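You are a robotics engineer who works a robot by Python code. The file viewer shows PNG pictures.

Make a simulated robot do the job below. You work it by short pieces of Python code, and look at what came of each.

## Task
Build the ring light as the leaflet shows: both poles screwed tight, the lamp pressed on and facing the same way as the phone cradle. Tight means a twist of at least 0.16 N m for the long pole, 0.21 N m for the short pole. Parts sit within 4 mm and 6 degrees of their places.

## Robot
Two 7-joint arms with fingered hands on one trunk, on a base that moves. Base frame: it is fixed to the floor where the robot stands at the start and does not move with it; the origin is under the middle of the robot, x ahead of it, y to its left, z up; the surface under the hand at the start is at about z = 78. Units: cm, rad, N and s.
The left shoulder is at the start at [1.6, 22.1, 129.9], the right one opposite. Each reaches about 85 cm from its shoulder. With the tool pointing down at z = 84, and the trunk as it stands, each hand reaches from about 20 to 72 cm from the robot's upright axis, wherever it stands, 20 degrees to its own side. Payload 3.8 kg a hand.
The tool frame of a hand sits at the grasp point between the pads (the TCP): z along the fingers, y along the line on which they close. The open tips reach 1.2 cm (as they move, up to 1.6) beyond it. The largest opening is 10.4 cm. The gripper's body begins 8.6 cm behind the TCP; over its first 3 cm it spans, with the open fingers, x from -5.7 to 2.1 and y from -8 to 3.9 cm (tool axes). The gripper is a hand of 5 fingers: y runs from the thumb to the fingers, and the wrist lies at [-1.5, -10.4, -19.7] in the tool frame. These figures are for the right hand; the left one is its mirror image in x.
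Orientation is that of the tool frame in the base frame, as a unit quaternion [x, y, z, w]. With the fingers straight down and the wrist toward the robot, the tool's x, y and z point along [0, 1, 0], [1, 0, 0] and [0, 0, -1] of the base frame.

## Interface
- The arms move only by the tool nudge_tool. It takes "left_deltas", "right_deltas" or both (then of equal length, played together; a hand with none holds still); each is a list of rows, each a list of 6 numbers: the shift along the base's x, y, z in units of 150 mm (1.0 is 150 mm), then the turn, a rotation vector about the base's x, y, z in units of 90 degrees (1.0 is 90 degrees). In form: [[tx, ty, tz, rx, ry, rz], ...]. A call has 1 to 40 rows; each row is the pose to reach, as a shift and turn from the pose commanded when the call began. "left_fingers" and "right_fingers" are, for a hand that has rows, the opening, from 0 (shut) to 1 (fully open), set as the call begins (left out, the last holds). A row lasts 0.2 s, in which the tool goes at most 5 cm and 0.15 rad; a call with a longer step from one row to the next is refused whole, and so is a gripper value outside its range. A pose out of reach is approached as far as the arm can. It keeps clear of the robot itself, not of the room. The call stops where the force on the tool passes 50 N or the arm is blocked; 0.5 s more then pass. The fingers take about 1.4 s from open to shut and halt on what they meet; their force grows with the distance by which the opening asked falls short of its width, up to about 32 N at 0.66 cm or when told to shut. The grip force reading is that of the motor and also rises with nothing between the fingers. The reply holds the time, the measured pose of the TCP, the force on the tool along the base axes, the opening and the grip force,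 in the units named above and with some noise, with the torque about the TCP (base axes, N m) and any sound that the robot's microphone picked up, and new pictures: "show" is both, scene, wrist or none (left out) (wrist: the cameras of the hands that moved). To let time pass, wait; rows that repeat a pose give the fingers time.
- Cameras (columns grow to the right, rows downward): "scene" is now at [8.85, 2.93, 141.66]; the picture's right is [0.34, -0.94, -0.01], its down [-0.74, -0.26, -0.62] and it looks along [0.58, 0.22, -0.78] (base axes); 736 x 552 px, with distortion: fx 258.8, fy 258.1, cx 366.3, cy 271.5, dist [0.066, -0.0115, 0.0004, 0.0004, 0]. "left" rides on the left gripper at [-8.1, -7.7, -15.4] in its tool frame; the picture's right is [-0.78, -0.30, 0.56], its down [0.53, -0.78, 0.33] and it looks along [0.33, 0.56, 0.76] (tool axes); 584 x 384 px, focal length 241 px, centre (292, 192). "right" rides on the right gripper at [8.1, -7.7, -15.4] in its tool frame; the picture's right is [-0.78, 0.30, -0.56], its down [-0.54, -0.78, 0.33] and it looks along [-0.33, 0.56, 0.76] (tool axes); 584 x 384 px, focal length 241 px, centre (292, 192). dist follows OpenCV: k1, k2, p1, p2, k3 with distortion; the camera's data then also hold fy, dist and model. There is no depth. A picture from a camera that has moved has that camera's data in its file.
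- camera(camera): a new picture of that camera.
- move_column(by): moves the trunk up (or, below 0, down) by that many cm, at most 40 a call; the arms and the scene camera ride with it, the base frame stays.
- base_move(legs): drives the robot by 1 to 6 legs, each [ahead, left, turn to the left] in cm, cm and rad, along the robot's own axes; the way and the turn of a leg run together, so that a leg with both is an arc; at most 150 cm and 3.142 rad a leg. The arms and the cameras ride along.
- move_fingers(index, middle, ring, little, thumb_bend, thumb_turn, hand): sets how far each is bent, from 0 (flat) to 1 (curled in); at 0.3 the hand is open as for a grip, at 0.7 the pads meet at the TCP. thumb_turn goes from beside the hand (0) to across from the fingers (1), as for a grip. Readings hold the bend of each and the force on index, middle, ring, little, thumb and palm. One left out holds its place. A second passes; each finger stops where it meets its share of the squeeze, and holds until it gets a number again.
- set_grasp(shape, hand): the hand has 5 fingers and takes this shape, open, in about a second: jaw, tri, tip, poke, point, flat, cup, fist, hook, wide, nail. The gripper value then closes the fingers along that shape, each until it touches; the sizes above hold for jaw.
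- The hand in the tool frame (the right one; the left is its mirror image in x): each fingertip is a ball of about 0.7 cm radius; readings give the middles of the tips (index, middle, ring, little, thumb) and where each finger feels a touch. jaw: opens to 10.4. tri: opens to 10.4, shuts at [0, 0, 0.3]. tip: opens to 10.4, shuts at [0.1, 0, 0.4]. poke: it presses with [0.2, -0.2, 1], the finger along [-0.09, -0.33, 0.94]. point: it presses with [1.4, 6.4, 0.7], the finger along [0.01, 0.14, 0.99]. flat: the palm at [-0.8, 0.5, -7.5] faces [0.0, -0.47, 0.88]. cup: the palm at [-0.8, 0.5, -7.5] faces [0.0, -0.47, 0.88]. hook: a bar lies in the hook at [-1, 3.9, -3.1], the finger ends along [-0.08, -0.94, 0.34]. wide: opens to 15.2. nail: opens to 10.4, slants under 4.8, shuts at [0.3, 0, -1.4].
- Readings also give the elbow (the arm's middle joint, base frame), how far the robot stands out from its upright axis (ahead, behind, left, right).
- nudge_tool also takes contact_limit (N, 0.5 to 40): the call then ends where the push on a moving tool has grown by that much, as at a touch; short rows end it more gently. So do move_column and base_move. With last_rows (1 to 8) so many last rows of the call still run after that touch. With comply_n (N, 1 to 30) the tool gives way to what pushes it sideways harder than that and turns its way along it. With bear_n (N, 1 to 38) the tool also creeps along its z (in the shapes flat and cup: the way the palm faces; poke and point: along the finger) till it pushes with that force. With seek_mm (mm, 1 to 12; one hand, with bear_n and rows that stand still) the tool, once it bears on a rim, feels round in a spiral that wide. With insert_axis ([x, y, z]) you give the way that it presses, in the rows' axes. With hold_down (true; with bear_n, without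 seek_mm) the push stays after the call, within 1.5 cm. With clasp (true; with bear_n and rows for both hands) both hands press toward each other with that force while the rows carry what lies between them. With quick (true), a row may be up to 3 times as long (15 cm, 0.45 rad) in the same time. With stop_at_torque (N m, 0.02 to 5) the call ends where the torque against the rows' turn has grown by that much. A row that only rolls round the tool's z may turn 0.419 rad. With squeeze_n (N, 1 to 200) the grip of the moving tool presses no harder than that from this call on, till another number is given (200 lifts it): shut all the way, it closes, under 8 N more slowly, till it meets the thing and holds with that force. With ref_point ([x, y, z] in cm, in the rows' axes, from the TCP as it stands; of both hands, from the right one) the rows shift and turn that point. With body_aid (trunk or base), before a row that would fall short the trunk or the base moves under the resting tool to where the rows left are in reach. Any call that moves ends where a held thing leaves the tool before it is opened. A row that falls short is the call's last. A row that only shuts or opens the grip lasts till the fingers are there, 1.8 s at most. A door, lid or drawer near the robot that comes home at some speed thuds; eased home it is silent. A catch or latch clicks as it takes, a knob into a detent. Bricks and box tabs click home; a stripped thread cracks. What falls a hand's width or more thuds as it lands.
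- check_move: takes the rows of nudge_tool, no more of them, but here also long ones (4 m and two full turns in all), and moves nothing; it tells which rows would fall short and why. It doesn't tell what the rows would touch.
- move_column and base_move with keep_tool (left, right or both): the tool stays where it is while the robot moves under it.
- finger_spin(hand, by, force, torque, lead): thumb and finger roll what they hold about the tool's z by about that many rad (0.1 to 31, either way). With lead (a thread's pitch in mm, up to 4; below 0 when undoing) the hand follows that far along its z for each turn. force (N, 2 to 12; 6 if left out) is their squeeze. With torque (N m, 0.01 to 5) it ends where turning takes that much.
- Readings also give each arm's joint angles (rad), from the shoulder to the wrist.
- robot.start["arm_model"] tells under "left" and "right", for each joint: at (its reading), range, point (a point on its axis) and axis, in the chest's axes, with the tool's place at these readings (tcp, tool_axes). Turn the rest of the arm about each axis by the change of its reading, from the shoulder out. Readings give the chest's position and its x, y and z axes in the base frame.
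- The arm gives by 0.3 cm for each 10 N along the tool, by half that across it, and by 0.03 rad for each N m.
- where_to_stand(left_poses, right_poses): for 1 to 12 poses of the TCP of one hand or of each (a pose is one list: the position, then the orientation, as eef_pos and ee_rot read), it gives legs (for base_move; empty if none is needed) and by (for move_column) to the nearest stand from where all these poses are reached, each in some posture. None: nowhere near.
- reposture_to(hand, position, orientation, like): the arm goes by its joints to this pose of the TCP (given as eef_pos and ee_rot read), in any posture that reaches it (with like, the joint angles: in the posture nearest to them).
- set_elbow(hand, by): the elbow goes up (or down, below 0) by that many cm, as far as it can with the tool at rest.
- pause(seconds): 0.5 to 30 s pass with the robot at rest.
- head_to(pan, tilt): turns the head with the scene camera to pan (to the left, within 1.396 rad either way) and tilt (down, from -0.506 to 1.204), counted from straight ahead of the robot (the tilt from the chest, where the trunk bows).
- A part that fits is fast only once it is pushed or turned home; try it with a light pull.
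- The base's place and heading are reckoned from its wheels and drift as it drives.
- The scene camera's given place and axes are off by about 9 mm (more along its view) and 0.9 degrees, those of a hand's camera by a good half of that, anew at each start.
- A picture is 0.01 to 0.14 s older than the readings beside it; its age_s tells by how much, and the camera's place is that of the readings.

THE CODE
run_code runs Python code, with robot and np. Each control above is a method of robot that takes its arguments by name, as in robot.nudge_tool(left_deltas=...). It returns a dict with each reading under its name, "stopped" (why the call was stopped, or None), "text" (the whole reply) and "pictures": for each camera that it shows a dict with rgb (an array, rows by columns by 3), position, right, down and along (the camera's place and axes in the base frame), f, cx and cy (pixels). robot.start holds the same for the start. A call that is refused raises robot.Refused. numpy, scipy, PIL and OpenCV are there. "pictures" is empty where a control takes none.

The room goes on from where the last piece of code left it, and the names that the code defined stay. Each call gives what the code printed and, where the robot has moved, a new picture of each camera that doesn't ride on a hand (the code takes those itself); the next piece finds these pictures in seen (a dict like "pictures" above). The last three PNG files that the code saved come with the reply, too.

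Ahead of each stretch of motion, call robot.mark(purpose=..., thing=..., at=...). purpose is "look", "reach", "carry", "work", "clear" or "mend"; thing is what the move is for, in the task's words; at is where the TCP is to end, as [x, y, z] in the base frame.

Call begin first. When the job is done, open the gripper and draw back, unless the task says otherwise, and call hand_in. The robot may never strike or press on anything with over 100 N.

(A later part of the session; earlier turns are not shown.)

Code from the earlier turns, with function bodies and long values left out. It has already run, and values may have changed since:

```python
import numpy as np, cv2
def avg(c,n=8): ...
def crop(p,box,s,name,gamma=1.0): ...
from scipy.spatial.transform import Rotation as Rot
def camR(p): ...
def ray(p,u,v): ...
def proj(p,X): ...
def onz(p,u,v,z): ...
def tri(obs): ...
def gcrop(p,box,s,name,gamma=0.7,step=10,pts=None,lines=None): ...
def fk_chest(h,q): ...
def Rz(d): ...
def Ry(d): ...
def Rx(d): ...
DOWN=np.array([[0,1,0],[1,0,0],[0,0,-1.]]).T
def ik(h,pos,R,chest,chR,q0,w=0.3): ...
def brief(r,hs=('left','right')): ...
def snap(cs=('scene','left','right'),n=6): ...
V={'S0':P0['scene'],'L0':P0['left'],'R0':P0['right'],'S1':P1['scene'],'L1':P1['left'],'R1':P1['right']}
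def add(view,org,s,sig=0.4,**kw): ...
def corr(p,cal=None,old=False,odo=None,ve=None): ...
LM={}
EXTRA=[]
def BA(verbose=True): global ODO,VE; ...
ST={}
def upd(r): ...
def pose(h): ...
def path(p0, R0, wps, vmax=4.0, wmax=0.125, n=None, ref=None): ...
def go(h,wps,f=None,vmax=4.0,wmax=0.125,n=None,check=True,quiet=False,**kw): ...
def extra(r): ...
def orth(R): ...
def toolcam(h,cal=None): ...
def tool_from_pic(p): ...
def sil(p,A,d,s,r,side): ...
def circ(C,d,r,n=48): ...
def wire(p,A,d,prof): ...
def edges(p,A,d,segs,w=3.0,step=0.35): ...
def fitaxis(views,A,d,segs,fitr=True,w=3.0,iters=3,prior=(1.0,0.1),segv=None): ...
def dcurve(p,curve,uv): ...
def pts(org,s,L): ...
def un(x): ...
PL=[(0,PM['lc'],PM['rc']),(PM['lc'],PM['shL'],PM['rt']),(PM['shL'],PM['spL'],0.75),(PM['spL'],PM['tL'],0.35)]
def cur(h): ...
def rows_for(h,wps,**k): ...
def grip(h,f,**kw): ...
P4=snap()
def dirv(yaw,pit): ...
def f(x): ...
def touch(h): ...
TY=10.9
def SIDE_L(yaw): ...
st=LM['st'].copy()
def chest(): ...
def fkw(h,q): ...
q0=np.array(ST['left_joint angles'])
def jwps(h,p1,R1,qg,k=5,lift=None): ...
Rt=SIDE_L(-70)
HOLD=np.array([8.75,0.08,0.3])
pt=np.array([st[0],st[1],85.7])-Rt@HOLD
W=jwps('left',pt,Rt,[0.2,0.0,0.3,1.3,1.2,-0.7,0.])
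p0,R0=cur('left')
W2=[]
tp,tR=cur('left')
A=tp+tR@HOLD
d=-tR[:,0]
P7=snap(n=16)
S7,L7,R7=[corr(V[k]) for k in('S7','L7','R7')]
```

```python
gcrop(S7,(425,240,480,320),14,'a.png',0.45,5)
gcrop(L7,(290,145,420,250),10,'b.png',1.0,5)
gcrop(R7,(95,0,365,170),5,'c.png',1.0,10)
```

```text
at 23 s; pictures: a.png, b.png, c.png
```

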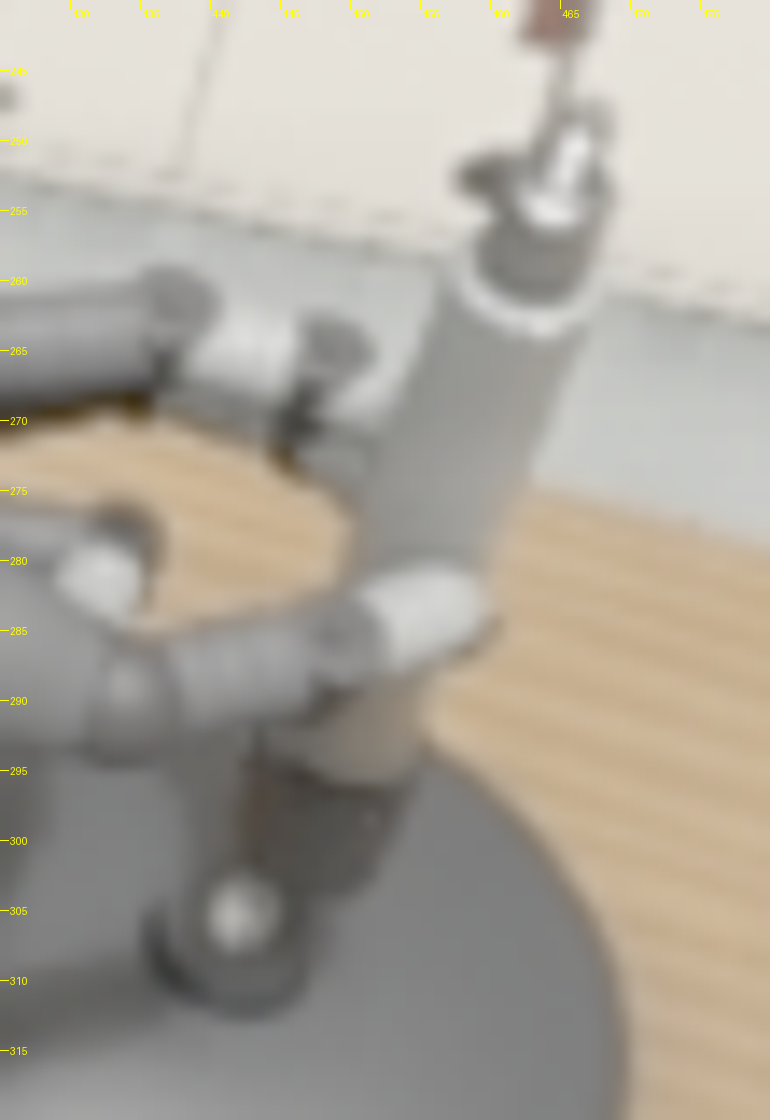

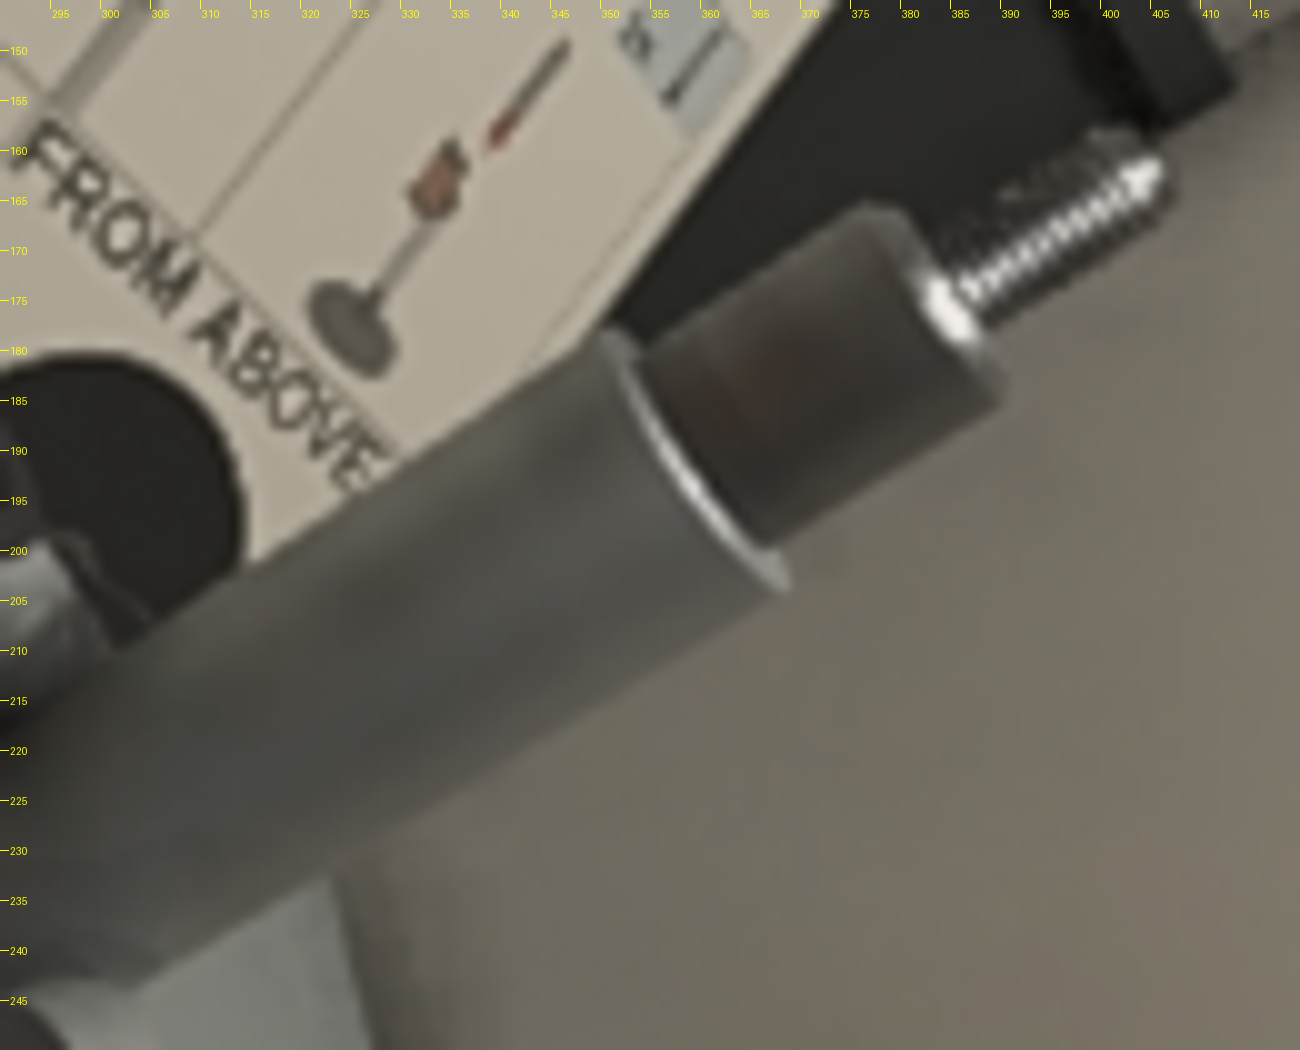

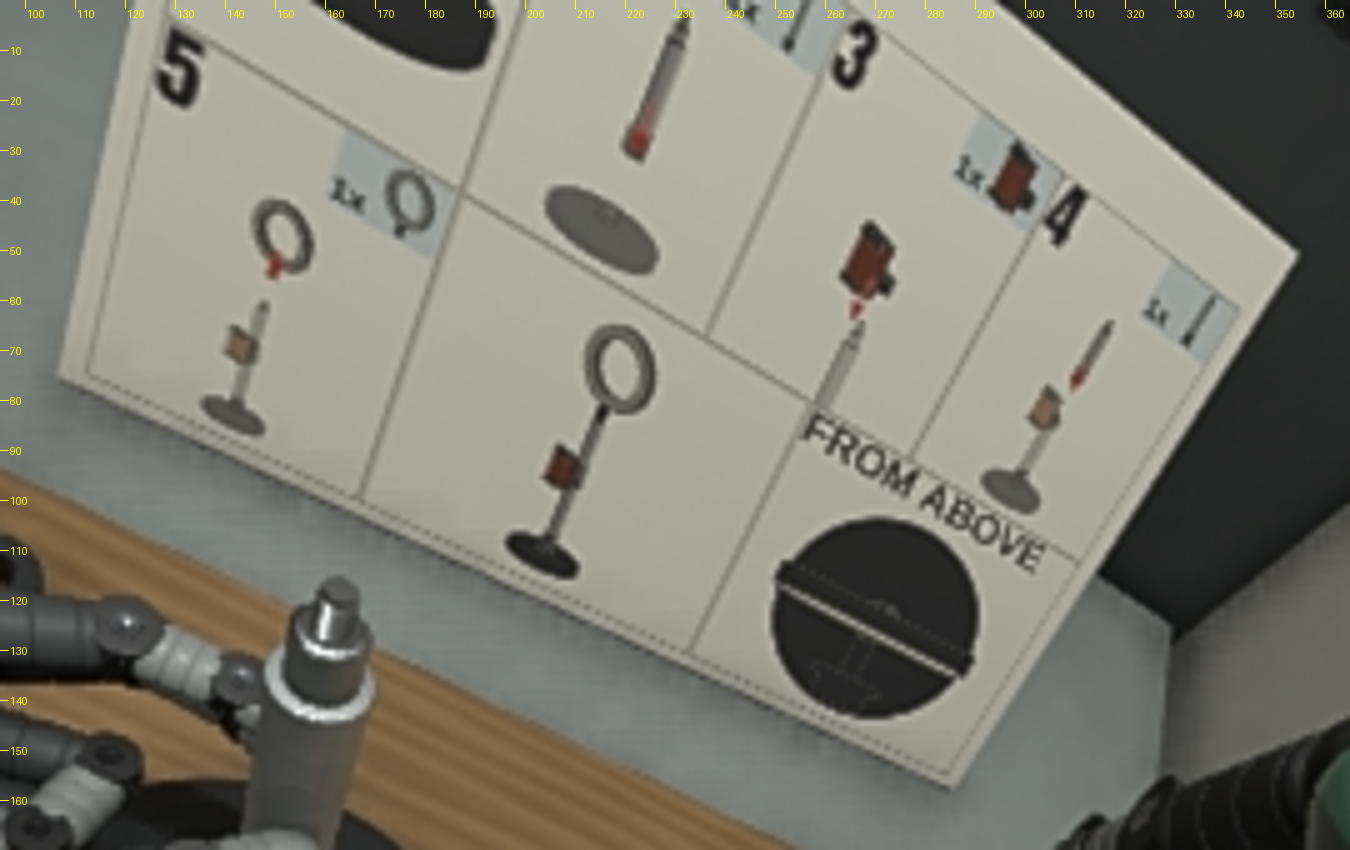

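```python
add('L7',(160,260),14,0.3,st=(560,403),sb=(427,495))
add('L7',(0,0),3.5,ch=(361,554),l5=(678,338),b5=(566,470),lf=(908,494),b2=(926,394),b4=(1138,622),lbl=(394,404),ltr=(1312,504))
add('R7',(95,0),5,l5=(282,237),b5=(233,416),bf=(542,555),lf=(620,369),b2=(602,230),b4=(1011,492),lbr=(952,791),lbl=(55,376),ltr=(1301,254))
add('R1',(0,0),4,ltr=(1422,205),sb=(572,768)); add('L0',(430,0),8,sb=(657,417))
add('R7',(120,105),11,0.35,p7t=(469,150),p7s=(428,335)); add('R7',(120,105),11,0.7,p7f=(308,885),sb=(251,958))
add('S7',(425,240),14,0.5,p7t=(585,120),p7s=(528,278)); add('S7',(425,240),14,0.8,p7f=(312,845))
add('S7',(390,220),9,l5=(342,40),b5=(295,237),lf=(733,50),lbl=(131,250))
add('L7',(290,145),10,0.4,p7t=(1148,163),p7s=(695,458))
add('L4',(150,50),4,bFL=(1081,223)); V['L4']=P4['left']
add('L5',(190,90),4.5,bFL=(1039,72),stip=(1092,915))
tp7,tR7=tool_from_pic(V['L7'])
def e7(cal,lm):
    A,B,S_=lm['p7f'],lm['p7t'],lm['p7s']; d=(B-A)/np.linalg.norm(B-A)
    res=list((S_-(A+14.8*d))/0.08)+[(np.linalg.norm(B-A)-18.3)/0.12]
    c=tR7.T@(A+8.75*d-tp7); res+=[(c[1]-0.06)/0.07,(c[2]-0.3)/0.12]
    p=corr(V['L7'],cal['left'])
    for uv in pts((160,260),14,[(622,320),(655,410),(720,490),(820,530),(880,520)]): res.append(dcurve(p,circ(A,d,1.41),uv)/.4)
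    res+=list((lm['st'][:2]-lm['sb'][:2])/0.02)
    return np.array(res)
EXTRA.append(e7)
BA()
A=LM['p7f']; d=LM['p7t']-A; d/=np.linalg.norm(d); print('foot-stud',A-LM['st'],'tilt',d,'in tool',tR7.T@(A-tp7),tR7.T@d)
```

```text
cost 39.15159639149692 n 172 odo [-0.034  0.246 -0.002]
scene [-0.688 -0.269  1.581] [ 0.911 -0.04  -0.402]
left [0.202 0.253 0.544] [-0.045  0.079 -0.158]
right [-0.48   0.195 -0.892] [ 0.203 -0.332  0.216]
b2 [78.75 25.44 91.79] +- [0.24 0.08 0.14]
b4 [83.65  6.03 91.56] +- [0.29 0.14 0.17]
b5 [69.65 33.4  79.95] +- [0.16 0.07 0.16]
bFL [58.49 56.09 78.93] +- [0.05 0.08 0.12]
bFR [70.93 -8.53 78.92] +- [0.16 0.16 0.12]
bNL [33.12 51.17 78.92] +- [0.07 0.08 0.12]
bNR [ 45.57 -13.41  78.92] +- [0.15 0.18 0.13]
bf [73.02 21.32 80.19] +- [0.19 0.08 0.18]
ch [57.31 33.97 81.15] +- [0.1  0.06 0.13]
l5 [73.16 34.29 86.39] +- [0.18 0.07 0.14]
lbl [67.43 38.84 78.37] +- [0.19 0.1  0.2 ]
lbr [78.89 -1.85 77.61] +- [0.57 0.21 0.58]
lf [77.24 22.44 88.03] +- [0.22 0.08 0.16]
ltip [56.29 51.01 81.13] +- [0.06 0.09 0.21]
ltr [ 92.34   2.13 104.47] +- [0.38 0.18 0.14]
p7f [49.49 19.32 85.62] +- [0.07 0.07 0.08]
p7s [ 49.51  19.58 100.44] +- [0.09 0.07 0.06]
p7t [ 49.47  19.65 103.79] +- [0.09 0.07 0.06]
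sb [49.3  19.76 82.45] +- [0.08 0.07 0.12]
st [49.32 19.77 83.86] +- [0.08 0.07 0.11]
stip [54.6  43.47 80.96] +- [0.05 0.05 0.15]
tFL [87.26 70.62 78.28] +- [0.54 0.31 0.33]
tNL [28.37 59.16 78.28] +- [0.09 0.18 0.33]
tNR [ 44.34 -22.52  78.29] +- [0.17 0.29 0.33]
  big L0 bNL [-0.9  0.4]
  big S1 stip [0.9 0.2]
foot-stud [ 0.177 -0.452  1.752] tilt [-0.001  0.018  1.   ] in tool [8.728 0.034 0.609] [-1.     0.01  -0.024]
at 23 s; pictures: none, as the robot has not moved
```

```python
def align(d,to=np.array([0,0,1.])):
    v=np.cross(d,to); s=np.linalg.norm(v)
    return Rot.from_rotvec(v/s*np.arctan2(s,d@to)).as_matrix() if s>1e-9 else np.eye(3)
foot_t=tR7.T@(A-tp7); d_t=tR7.T@d
STUD=(LM['st']+LM['sb'])/2; STUD[2]=LM['st'][2]
def target(h,goal,pt_t,d_t,yaw=0):
    p,R=cur(h); R2=Rz(yaw)@align(R@d_t)@R; return np.array(goal)-R2@pt_t,R2
def held(h,pt_t,d_t):
    p,R=cur(h); return p+R@pt_t,R@d_t
p1,R1_=target('left',STUD+[0,0,0.5],foot_t,d_t)
robot.mark(purpose='carry',thing='long pole',at=p1.round(1).tolist())
r=go('left',[(p1,R1_)],n=4)
A,d=held('left',foot_t,d_t); print(A-STUD,d)
P8=snap(n=10); S8,L8,R8=[corr(P8[k]) for k in('scene','left','right')]
Z=np.array([0,0,1.]); PB=[(-2.6,-1.41,1.5),(-1.41,0,0.45)]
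gcrop(L8,(170,260,250,330),12,'a.png',0.45,5,lines=wire(L8,A,d,PL)+wire(L8,STUD,Z,PB))
gcrop(R8,(120,105,180,210),10,'b.png',0.45,5,lines=wire(R8,A,d,PL)+wire(R8,STUD,Z,PB))
gcrop(S8,(425,240,480,320),13,'c.png',0.45,5,lines=wire(S8,A,d,PL)+wire(S8,STUD,Z,PB))
```

```text
t 24.6 stopped: None
  left pos [49.06, 20.01, 93.21] q [0.354, 0.619, -0.34, 0.613] F [-0.7, -0.1, -0.4] T [0.0, 0.03, 0.01] gap 1.7 grip 14.0
    joints [-0.058, -0.042, -0.204, 1.464, 1.93, -0.396, -0.471] elbow [-1.87, 32.23, 100.54] ff [5.8, 6.9, 0.0, 0.0, 12.7, 0.0]
  >> left joints allow a turn about the tool's z of: [0.0, 0.0]
[ 0.102 -0.166  0.481] [-0.003  0.007  1.   ]
at 25 s; pictures: scene, a.png, b.png, c.png
```

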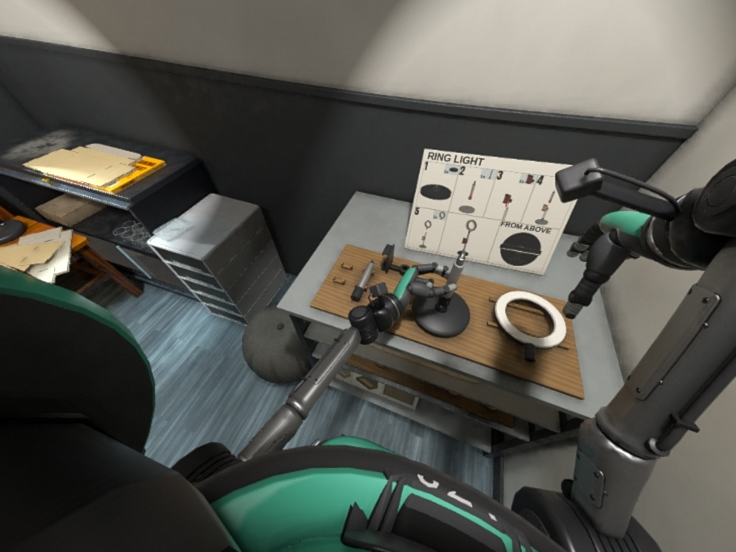

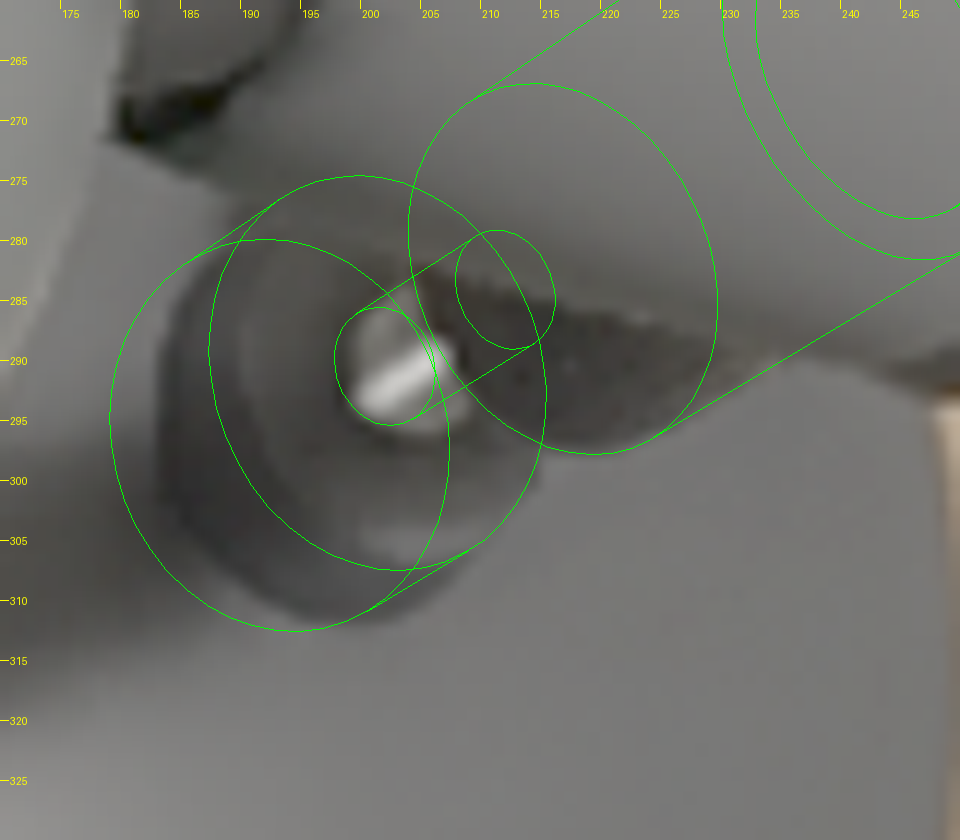

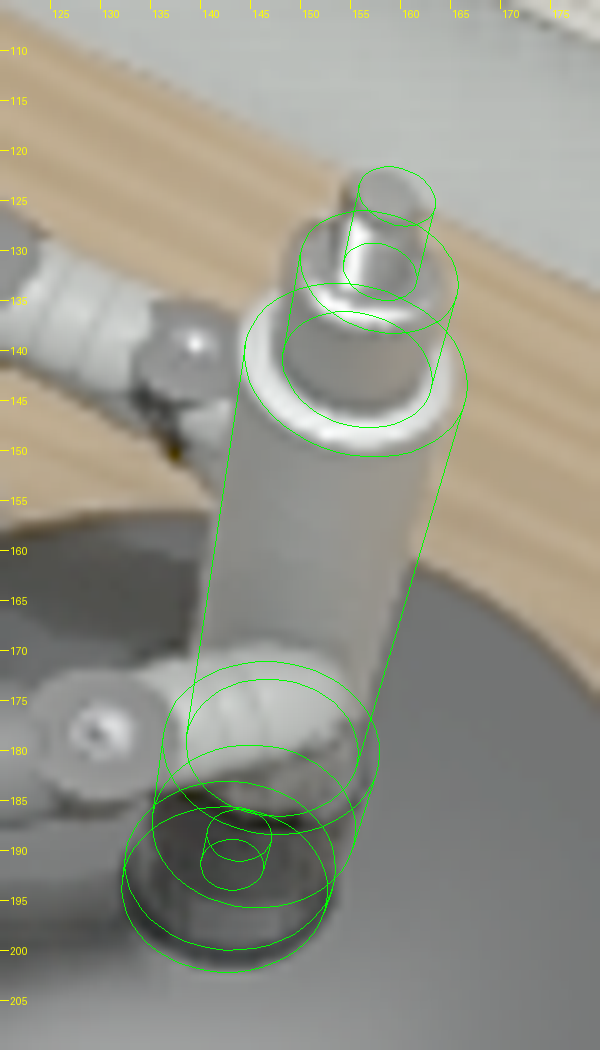

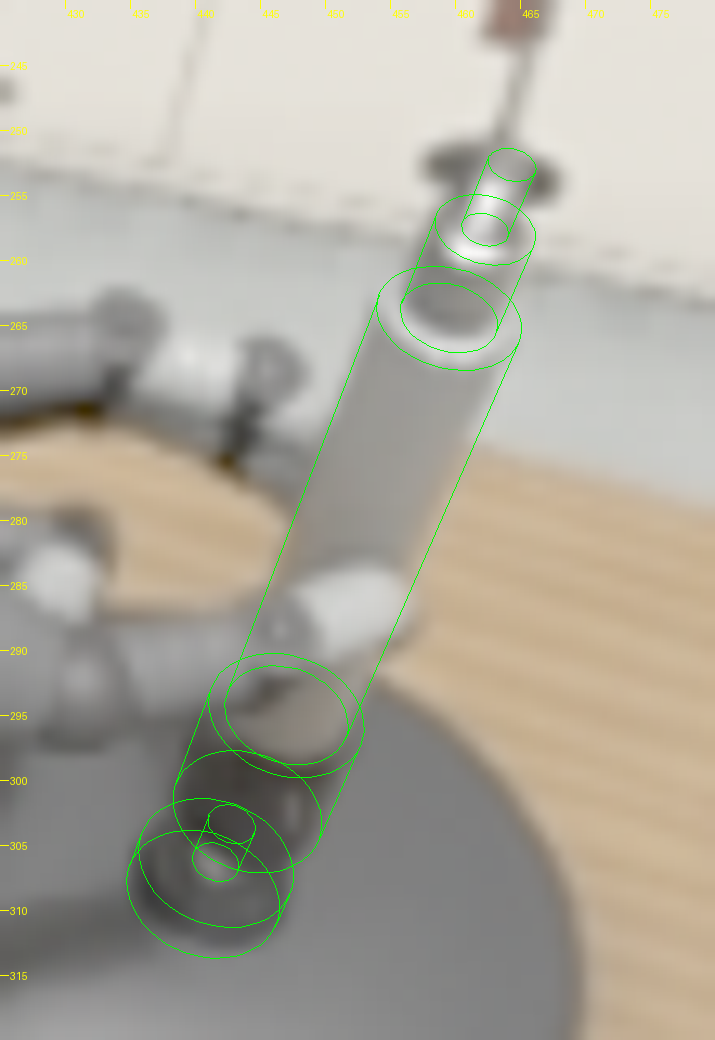

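```python
def step(h,dxyz,n,rv=(0,0,0),lead=None,**kw):
    rows=[]
    for i in range(1,n+1):
        t=i/n; dp=np.array(dxyz,float)*t
        if lead is not None: dp=dp+np.array(lead)
        rows.append(list(dp/15)+list(np.array(rv)*t/90))
    r=upd(robot.nudge_tool(**{h+'_deltas':rows},**kw)); brief(r,(h,)); extra(r)
    if h+'_mean force' in r: print('  meanF',r[h+'_mean force'])
    return r
robot.mark(purpose='carry',thing='long pole',at=[49.0,20.0,92.2])
r=step('left',[0,0,-1.5],10,lead=[-0.07,0.03,0],contact_limit=2.5); touch('left')
A,d=held('left',foot_t,d_t); print(A-STUD,d)
def look3(A,d,prof,n=8,extra_=None):
    global PP,Sx,Lx,Rx_
    PP=snap(n=n); Sx,Lx,Rx_=[corr(PP[k]) for k in('scene','left','right')]
look3(A,d,PL)
gcrop(Lx,(180,260,260,330),12,'a.png',0.45,5,lines=wire(Lx,A,d,PL)+wire(Lx,STUD,Z,PB))
gcrop(Rx_,(120,105,180,210),10,'b.png',0.45,5,lines=wire(Rx_,A,d,PL)+wire(Rx_,STUD,Z,PB))
```

```text
t 26.9 stopped: stopped in row 9 (left hand): the force on the tool changed by as much as was asked; the commanded pose now lies on the row's line, as far along as the tool got
  left pos [48.95, 19.86, 92.14] q [0.354, 0.619, -0.341, 0.613] F [1.7, -0.5, -1.8] T [0.0, -0.01, 0.01] gap 1.65 grip 14.1
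    joints [-0.049, -0.042, -0.204, 1.419, 2.011, -0.41, -0.557] elbow [-1.6, 32.28, 100.61] ff [5.4, 6.9, 0.0, 0.0, 12.6, 0.0]
  >> left joints allow a turn about the tool's z of: [0.0, 0.0]
  >> stopped in row 9 (left hand): the force on the tool changed by as much as was asked; the commanded pose now lies on the row's line, as far along as the tool got
  gap 1.65 grip 14.1 ff [5.4, 6.9, 0.0, 0.0, 12.6, 0.0] 
  tips [[-0.91, 1.57, 0.28], [0.9, 1.64, 0.39], [2.54, -0.38, -6.61], [3.79, -0.66, -6.98], [-0.03, -1.56, 0.31]] 
  touch [[-0.96, 1.21, 0.36], [0.86, 1.08, 0.4], None, None, [-0.02, -0.94, 0.29]]
[-0.061 -0.125 -0.544] [-0.003  0.006  1.   ]
at 27 s; pictures: scene, a.png, b.png
```

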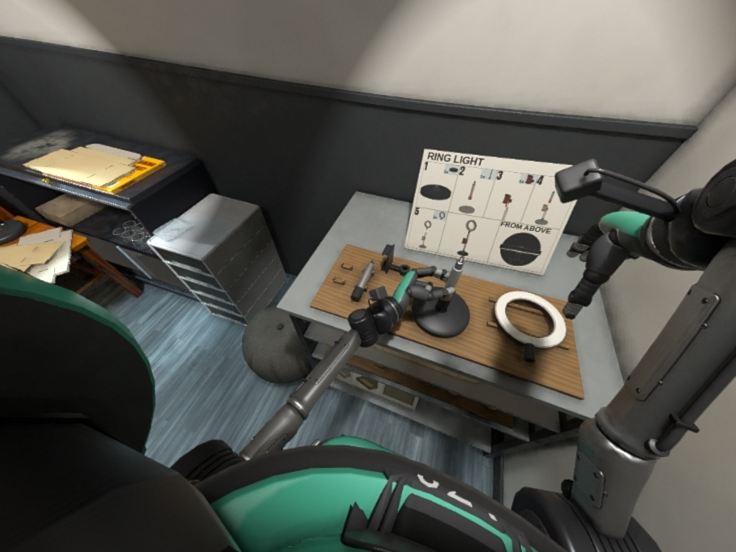

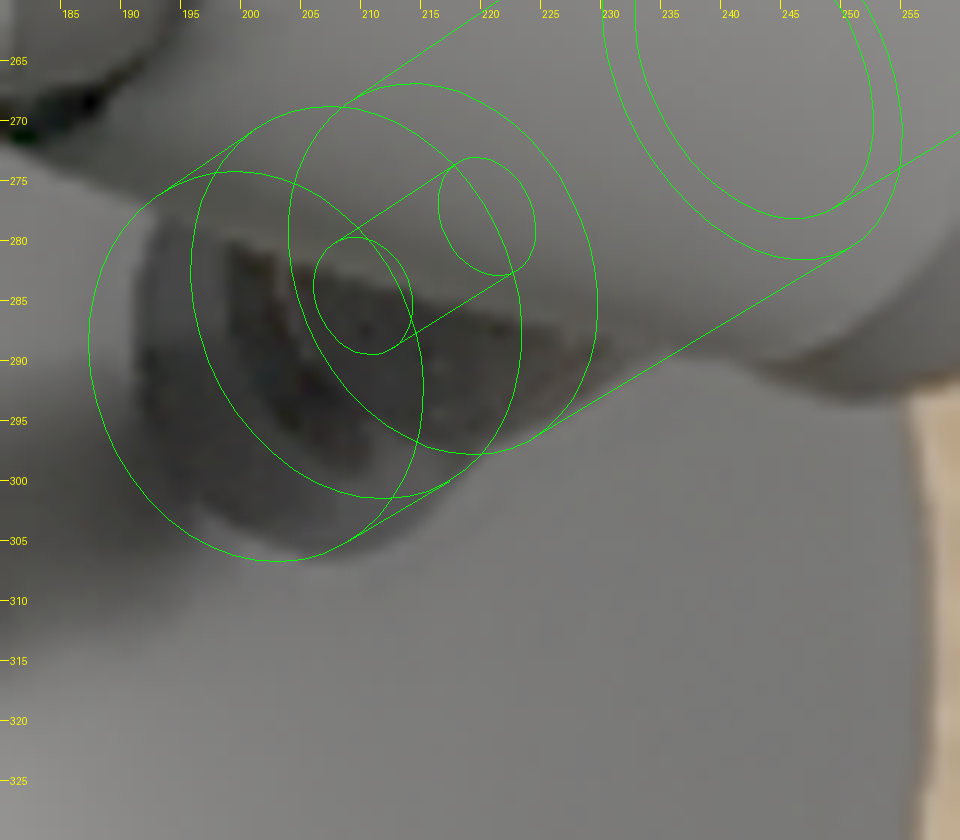

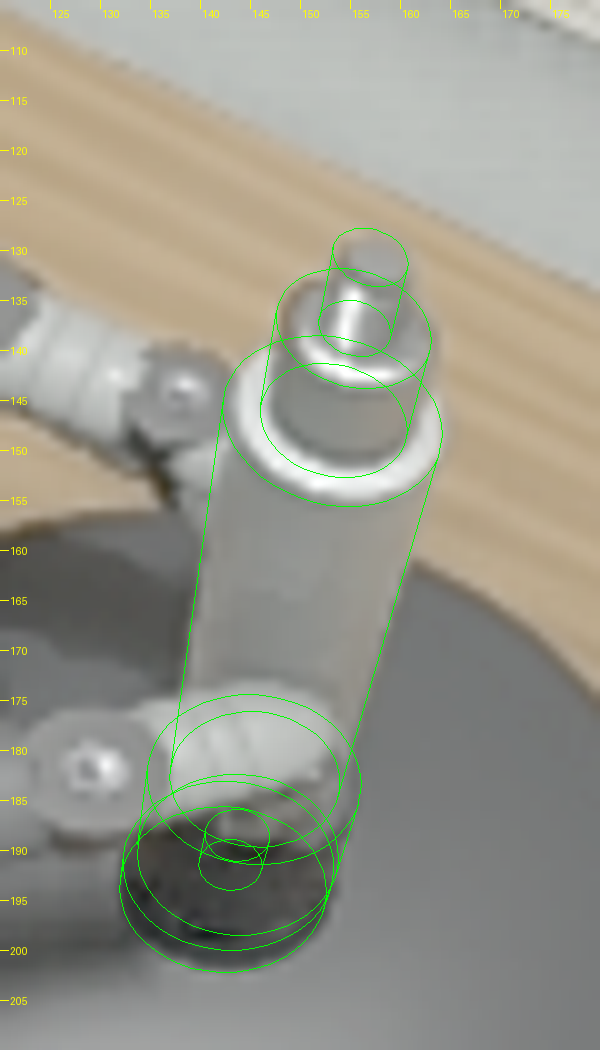

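```python
r=step('left',[0,0,-0.8],8,lead=[0.04,0.03,0],contact_limit=4); touch('left')
A,d=held('left',foot_t,d_t); print(A-STUD,d)
look3(A,d,PL)
gcrop(Lx,(180,260,260,330),12,'a.png',0.45,5,lines=wire(Lx,A,d,PL)+wire(Lx,STUD,Z,PB))
gcrop(Rx_,(120,105,180,210),10,'b.png',0.45,5,lines=wire(Rx_,A,d,PL)+wire(Rx_,STUD,Z,PB))
```

```text
t 28.4 stopped: stopped in row 5 (left hand): the force on the tool changed by as much as was asked; the commanded pose now lies on the row's line, as far along as the tool got
  left pos [49.04, 19.89, 92.03] q [0.354, 0.619, -0.34, 0.613] F [1.3, -2.7, 1.9] T [0.02, 0.0, 0.0] gap 1.65 grip 13.6
    joints [-0.04, -0.019, -0.229, 1.41, 2.073, -0.394, -0.593] elbow [-1.67, 33.1, 100.94] ff [5.4, 6.8, 0.0, 0.0, 12.2, 0.0]
  >> left joints allow a turn about the tool's z of: [0.0, -2.967]
  >> stopped in row 5 (left hand): the force on the tool changed by as much as was asked; the commanded pose now lies on the row's line, as far along as the tool got
  gap 1.65 grip 13.6 ff [5.4, 6.8, 0.0, 0.0, 12.2, 0.0] 
  tips [[-0.91, 1.57, 0.28], [0.9, 1.64, 0.39], [2.54, -0.38, -6.61], [3.79, -0.66, -6.98], [-0.03, -1.56, 0.31]] 
  touch [[-0.91, 1.23, 0.34], [0.89, 1.05, 0.36], None, None, [0.03, -0.94, 0.28]]
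[ 0.088 -0.115 -0.702] [-0.005  0.006  1.   ]
at 28 s; pictures: scene, a.png, b.png
```

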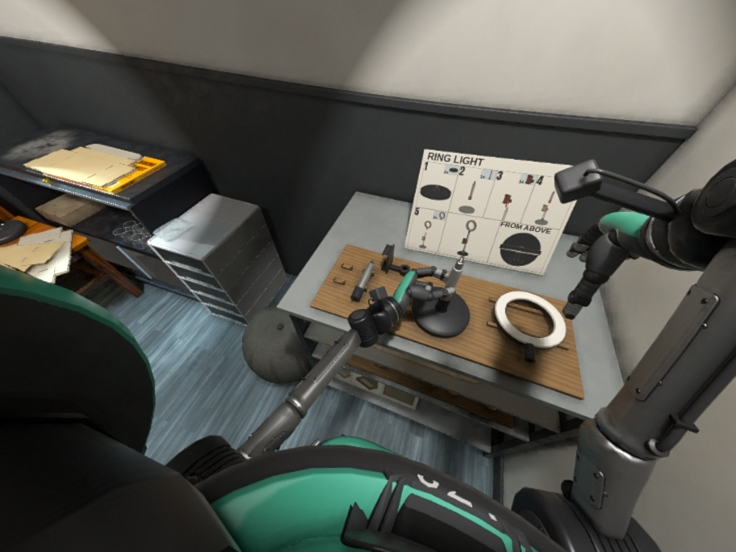

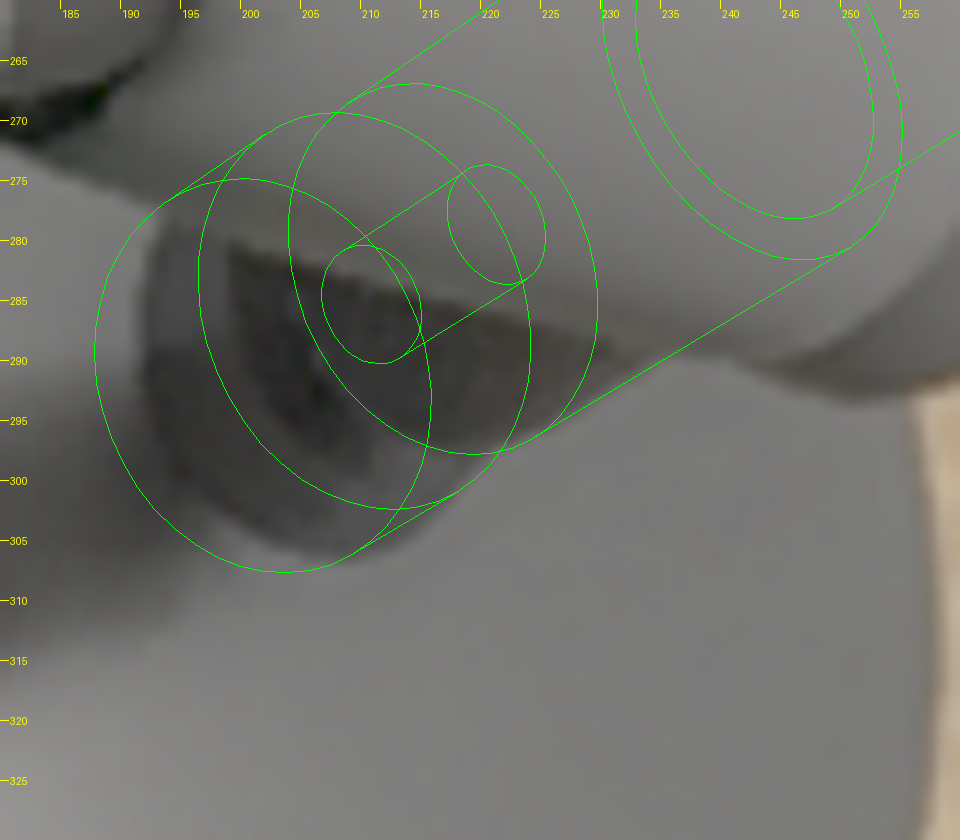

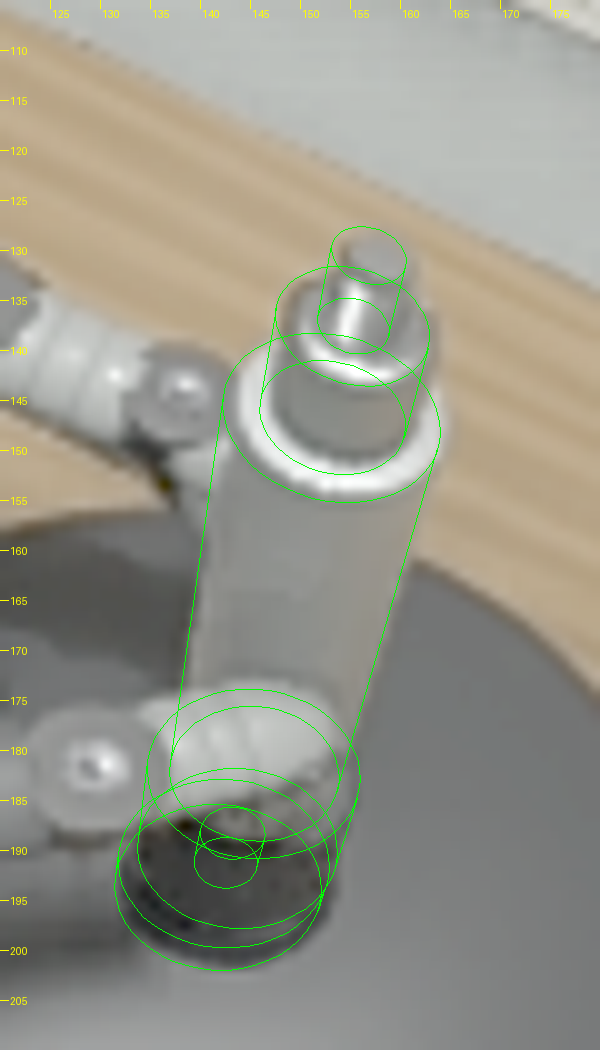

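```python
AX=np.array([49.36,19.70]); 
RT=Rz(TY+25)@DOWN
robot.mark(purpose='reach',thing='long pole',at=[49.4,19.7,99.5])
r=upd(robot.set_grasp(shape='tip',hand='right')); print(r['right_fingertips'],r['right_bend'])
r=go('right',[([47.5,16,108.5],Rz(TY+17)@DOWN),([AX[0],AX[1],104.3],RT)],f=0.45,vmax=3.5); touch('right')
brief(r,('left',))
P9=snap(n=8)
for c,k in (('scene','S9'),('left','L9'),('right','R9')): V[k]=P9[c]
S9,L9,R9=[corr(V[k]) for k in('S9','L9','R9')]
A=np.r_[AX,83.2]
gcrop(R9,(0,0,584,384),2.5,'a.png',0.6,20,lines=wire(R9,A,Z,PL))
gcrop(L9,(280,60,584,280),4,'b.png',0.6,10,lines=wire(L9,A,Z,PL))
```

```text
[[-0.1, 5.85, 0.24], [-0.9, -0.27, -4.2], [-2.55, -0.86, -5.0], [-3.64, -0.81, -5.6], [0.03, -5.88, 0.23]] [0.31, 0.9, 0.92, 0.92, 0.3, 0.97]
t 32.2 stopped: None
  right pos [49.47, 19.57, 104.01] q [0.456, 0.89, 0.001, -0.001] F [0.1, -0.2, 0.2] T [-0.01, 0.01, 0.02] gap 4.61 grip 0.1
    joints [0.628, 0.22, -0.606, 1.824, 0.391, -1.545, 0.298] elbow [24.59, -10.42, 107.59] ff [0.0, 0.1, 0.0, 0.1, 0.0, 0.0]
  >> right joints allow a turn about the tool's z of: [1.222, -2.443]
  gap 4.61 grip 0.1 ff [0.0, 0.1, 0.0, 0.1, 0.0, 0.0] 
  tips [[-0.06, 2.99, 0.41], [-0.72, -0.31, -4.79], [-2.45, -0.74, -5.51], [-3.64, -0.8, -6.26], [-0.1, -3.21, 0.38]] 
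  touch None
t 32.2 stopped: None
  left pos [49.03, 19.89, 92.03] q [0.354, 0.619, -0.34, 0.613] F [1.3, -1.4, 0.3] T [0.05, -0.04, -0.01] gap 1.65 grip 14.0
    joints [-0.04, -0.019, -0.229, 1.41, 2.073, -0.394, -0.595] elbow [-1.21, 33.2, 100.64] ff [5.5, 6.9, 0.0, 0.1, 12.2, 0.0]
at 32 s; pictures: scene, a.png, b.png
```

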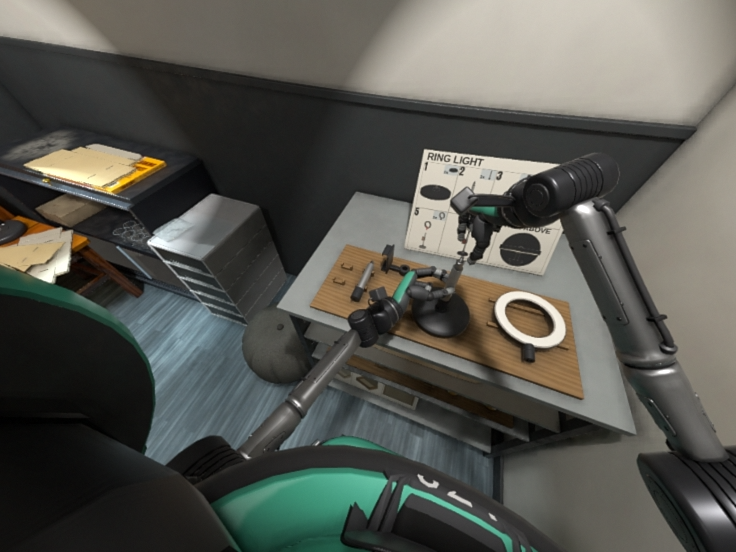

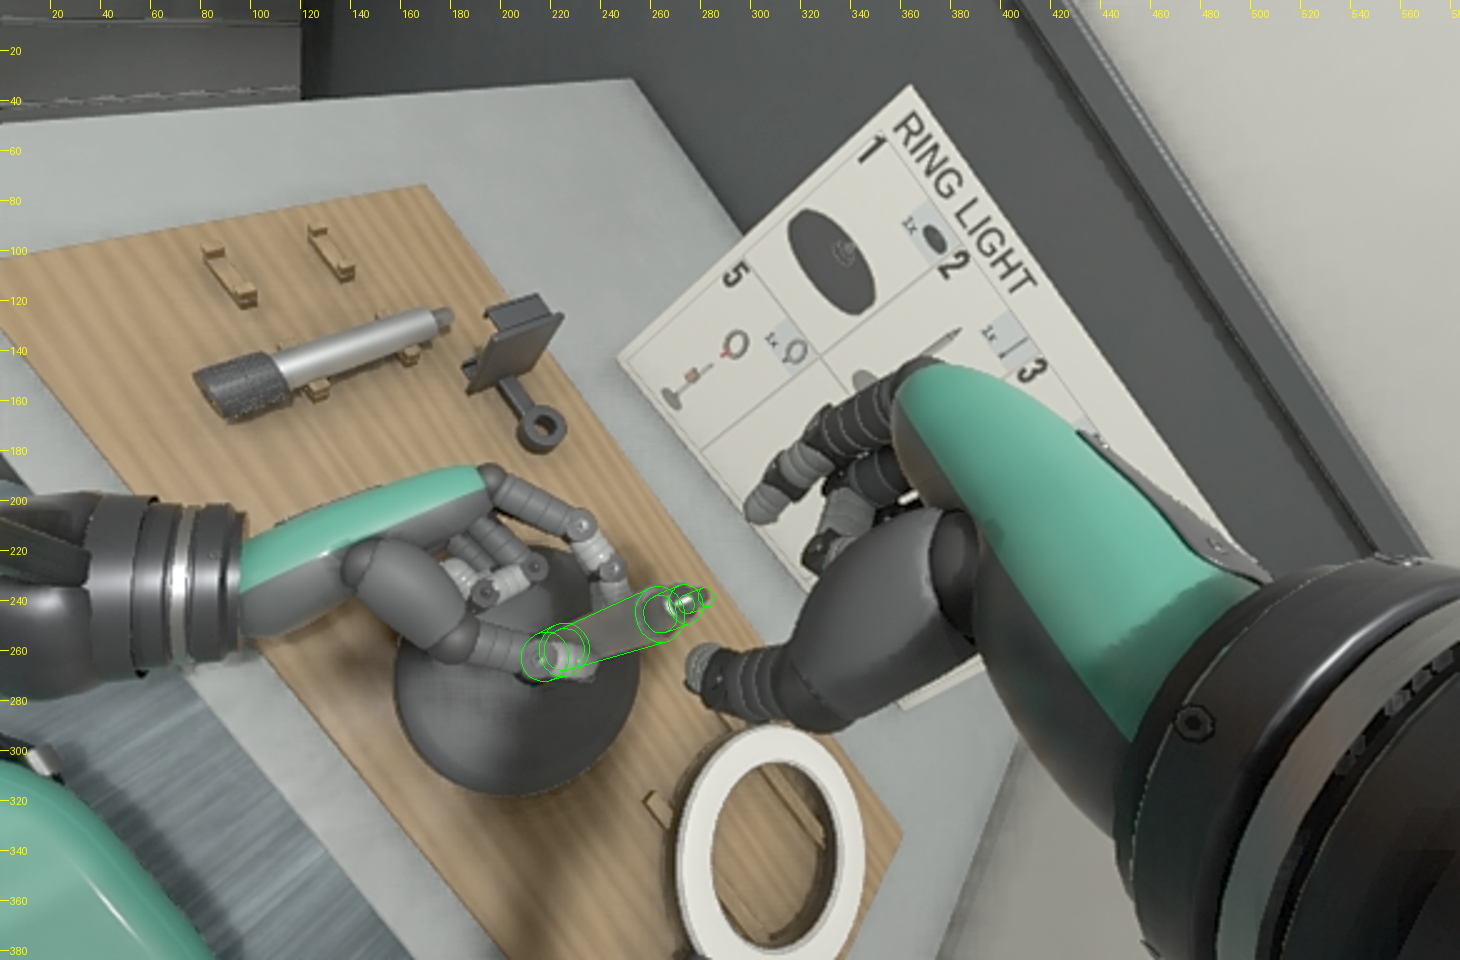

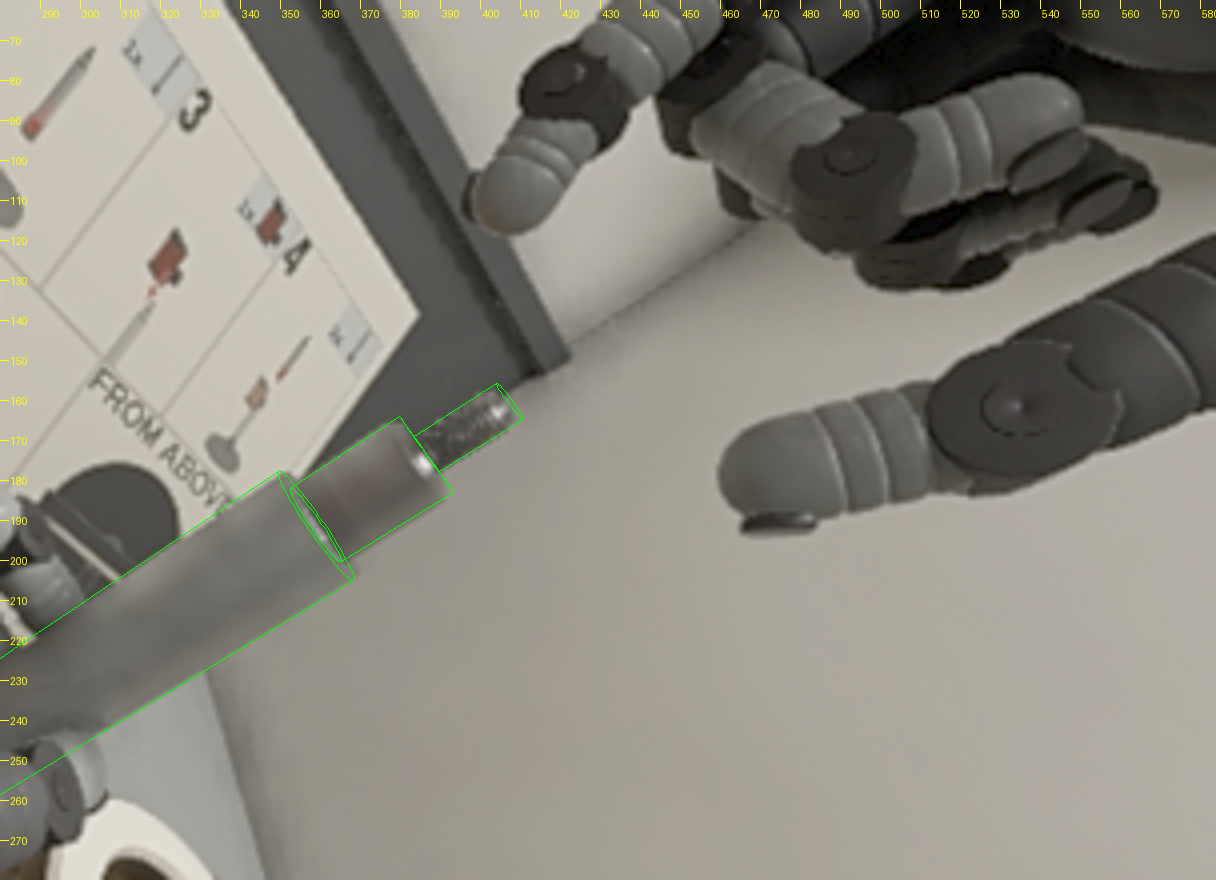

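```python
p,R=pose('right'); T=np.array(ST['right_fingertips'])[[0,4]]@R.T+p
print(proj(L9,T),[280+520/4,60+192/4],[280+772/4,60+470/4])
print(cur('right')[0],p)
gcrop(R9,(240,180,330,300),9,'a.png',0.6,5,lines=wire(R9,A,Z,PL),pts=T)
gcrop(R9,(60,20,380,200),4.5,'b.png',0.7,10)
gcrop(S9,(440,190,510,290),10,'c.png',0.6,5,lines=wire(S9,A,Z,PL),pts=T)
```

```text
[[410.76  110.596]
 [478.495 181.656]] [410.0, 108.0] [473.0, 177.5]
[ 49.3    19.663 104.148] [ 49.47  19.57 104.01]
at 32 s; pictures: a.png, b.png, c.png
```

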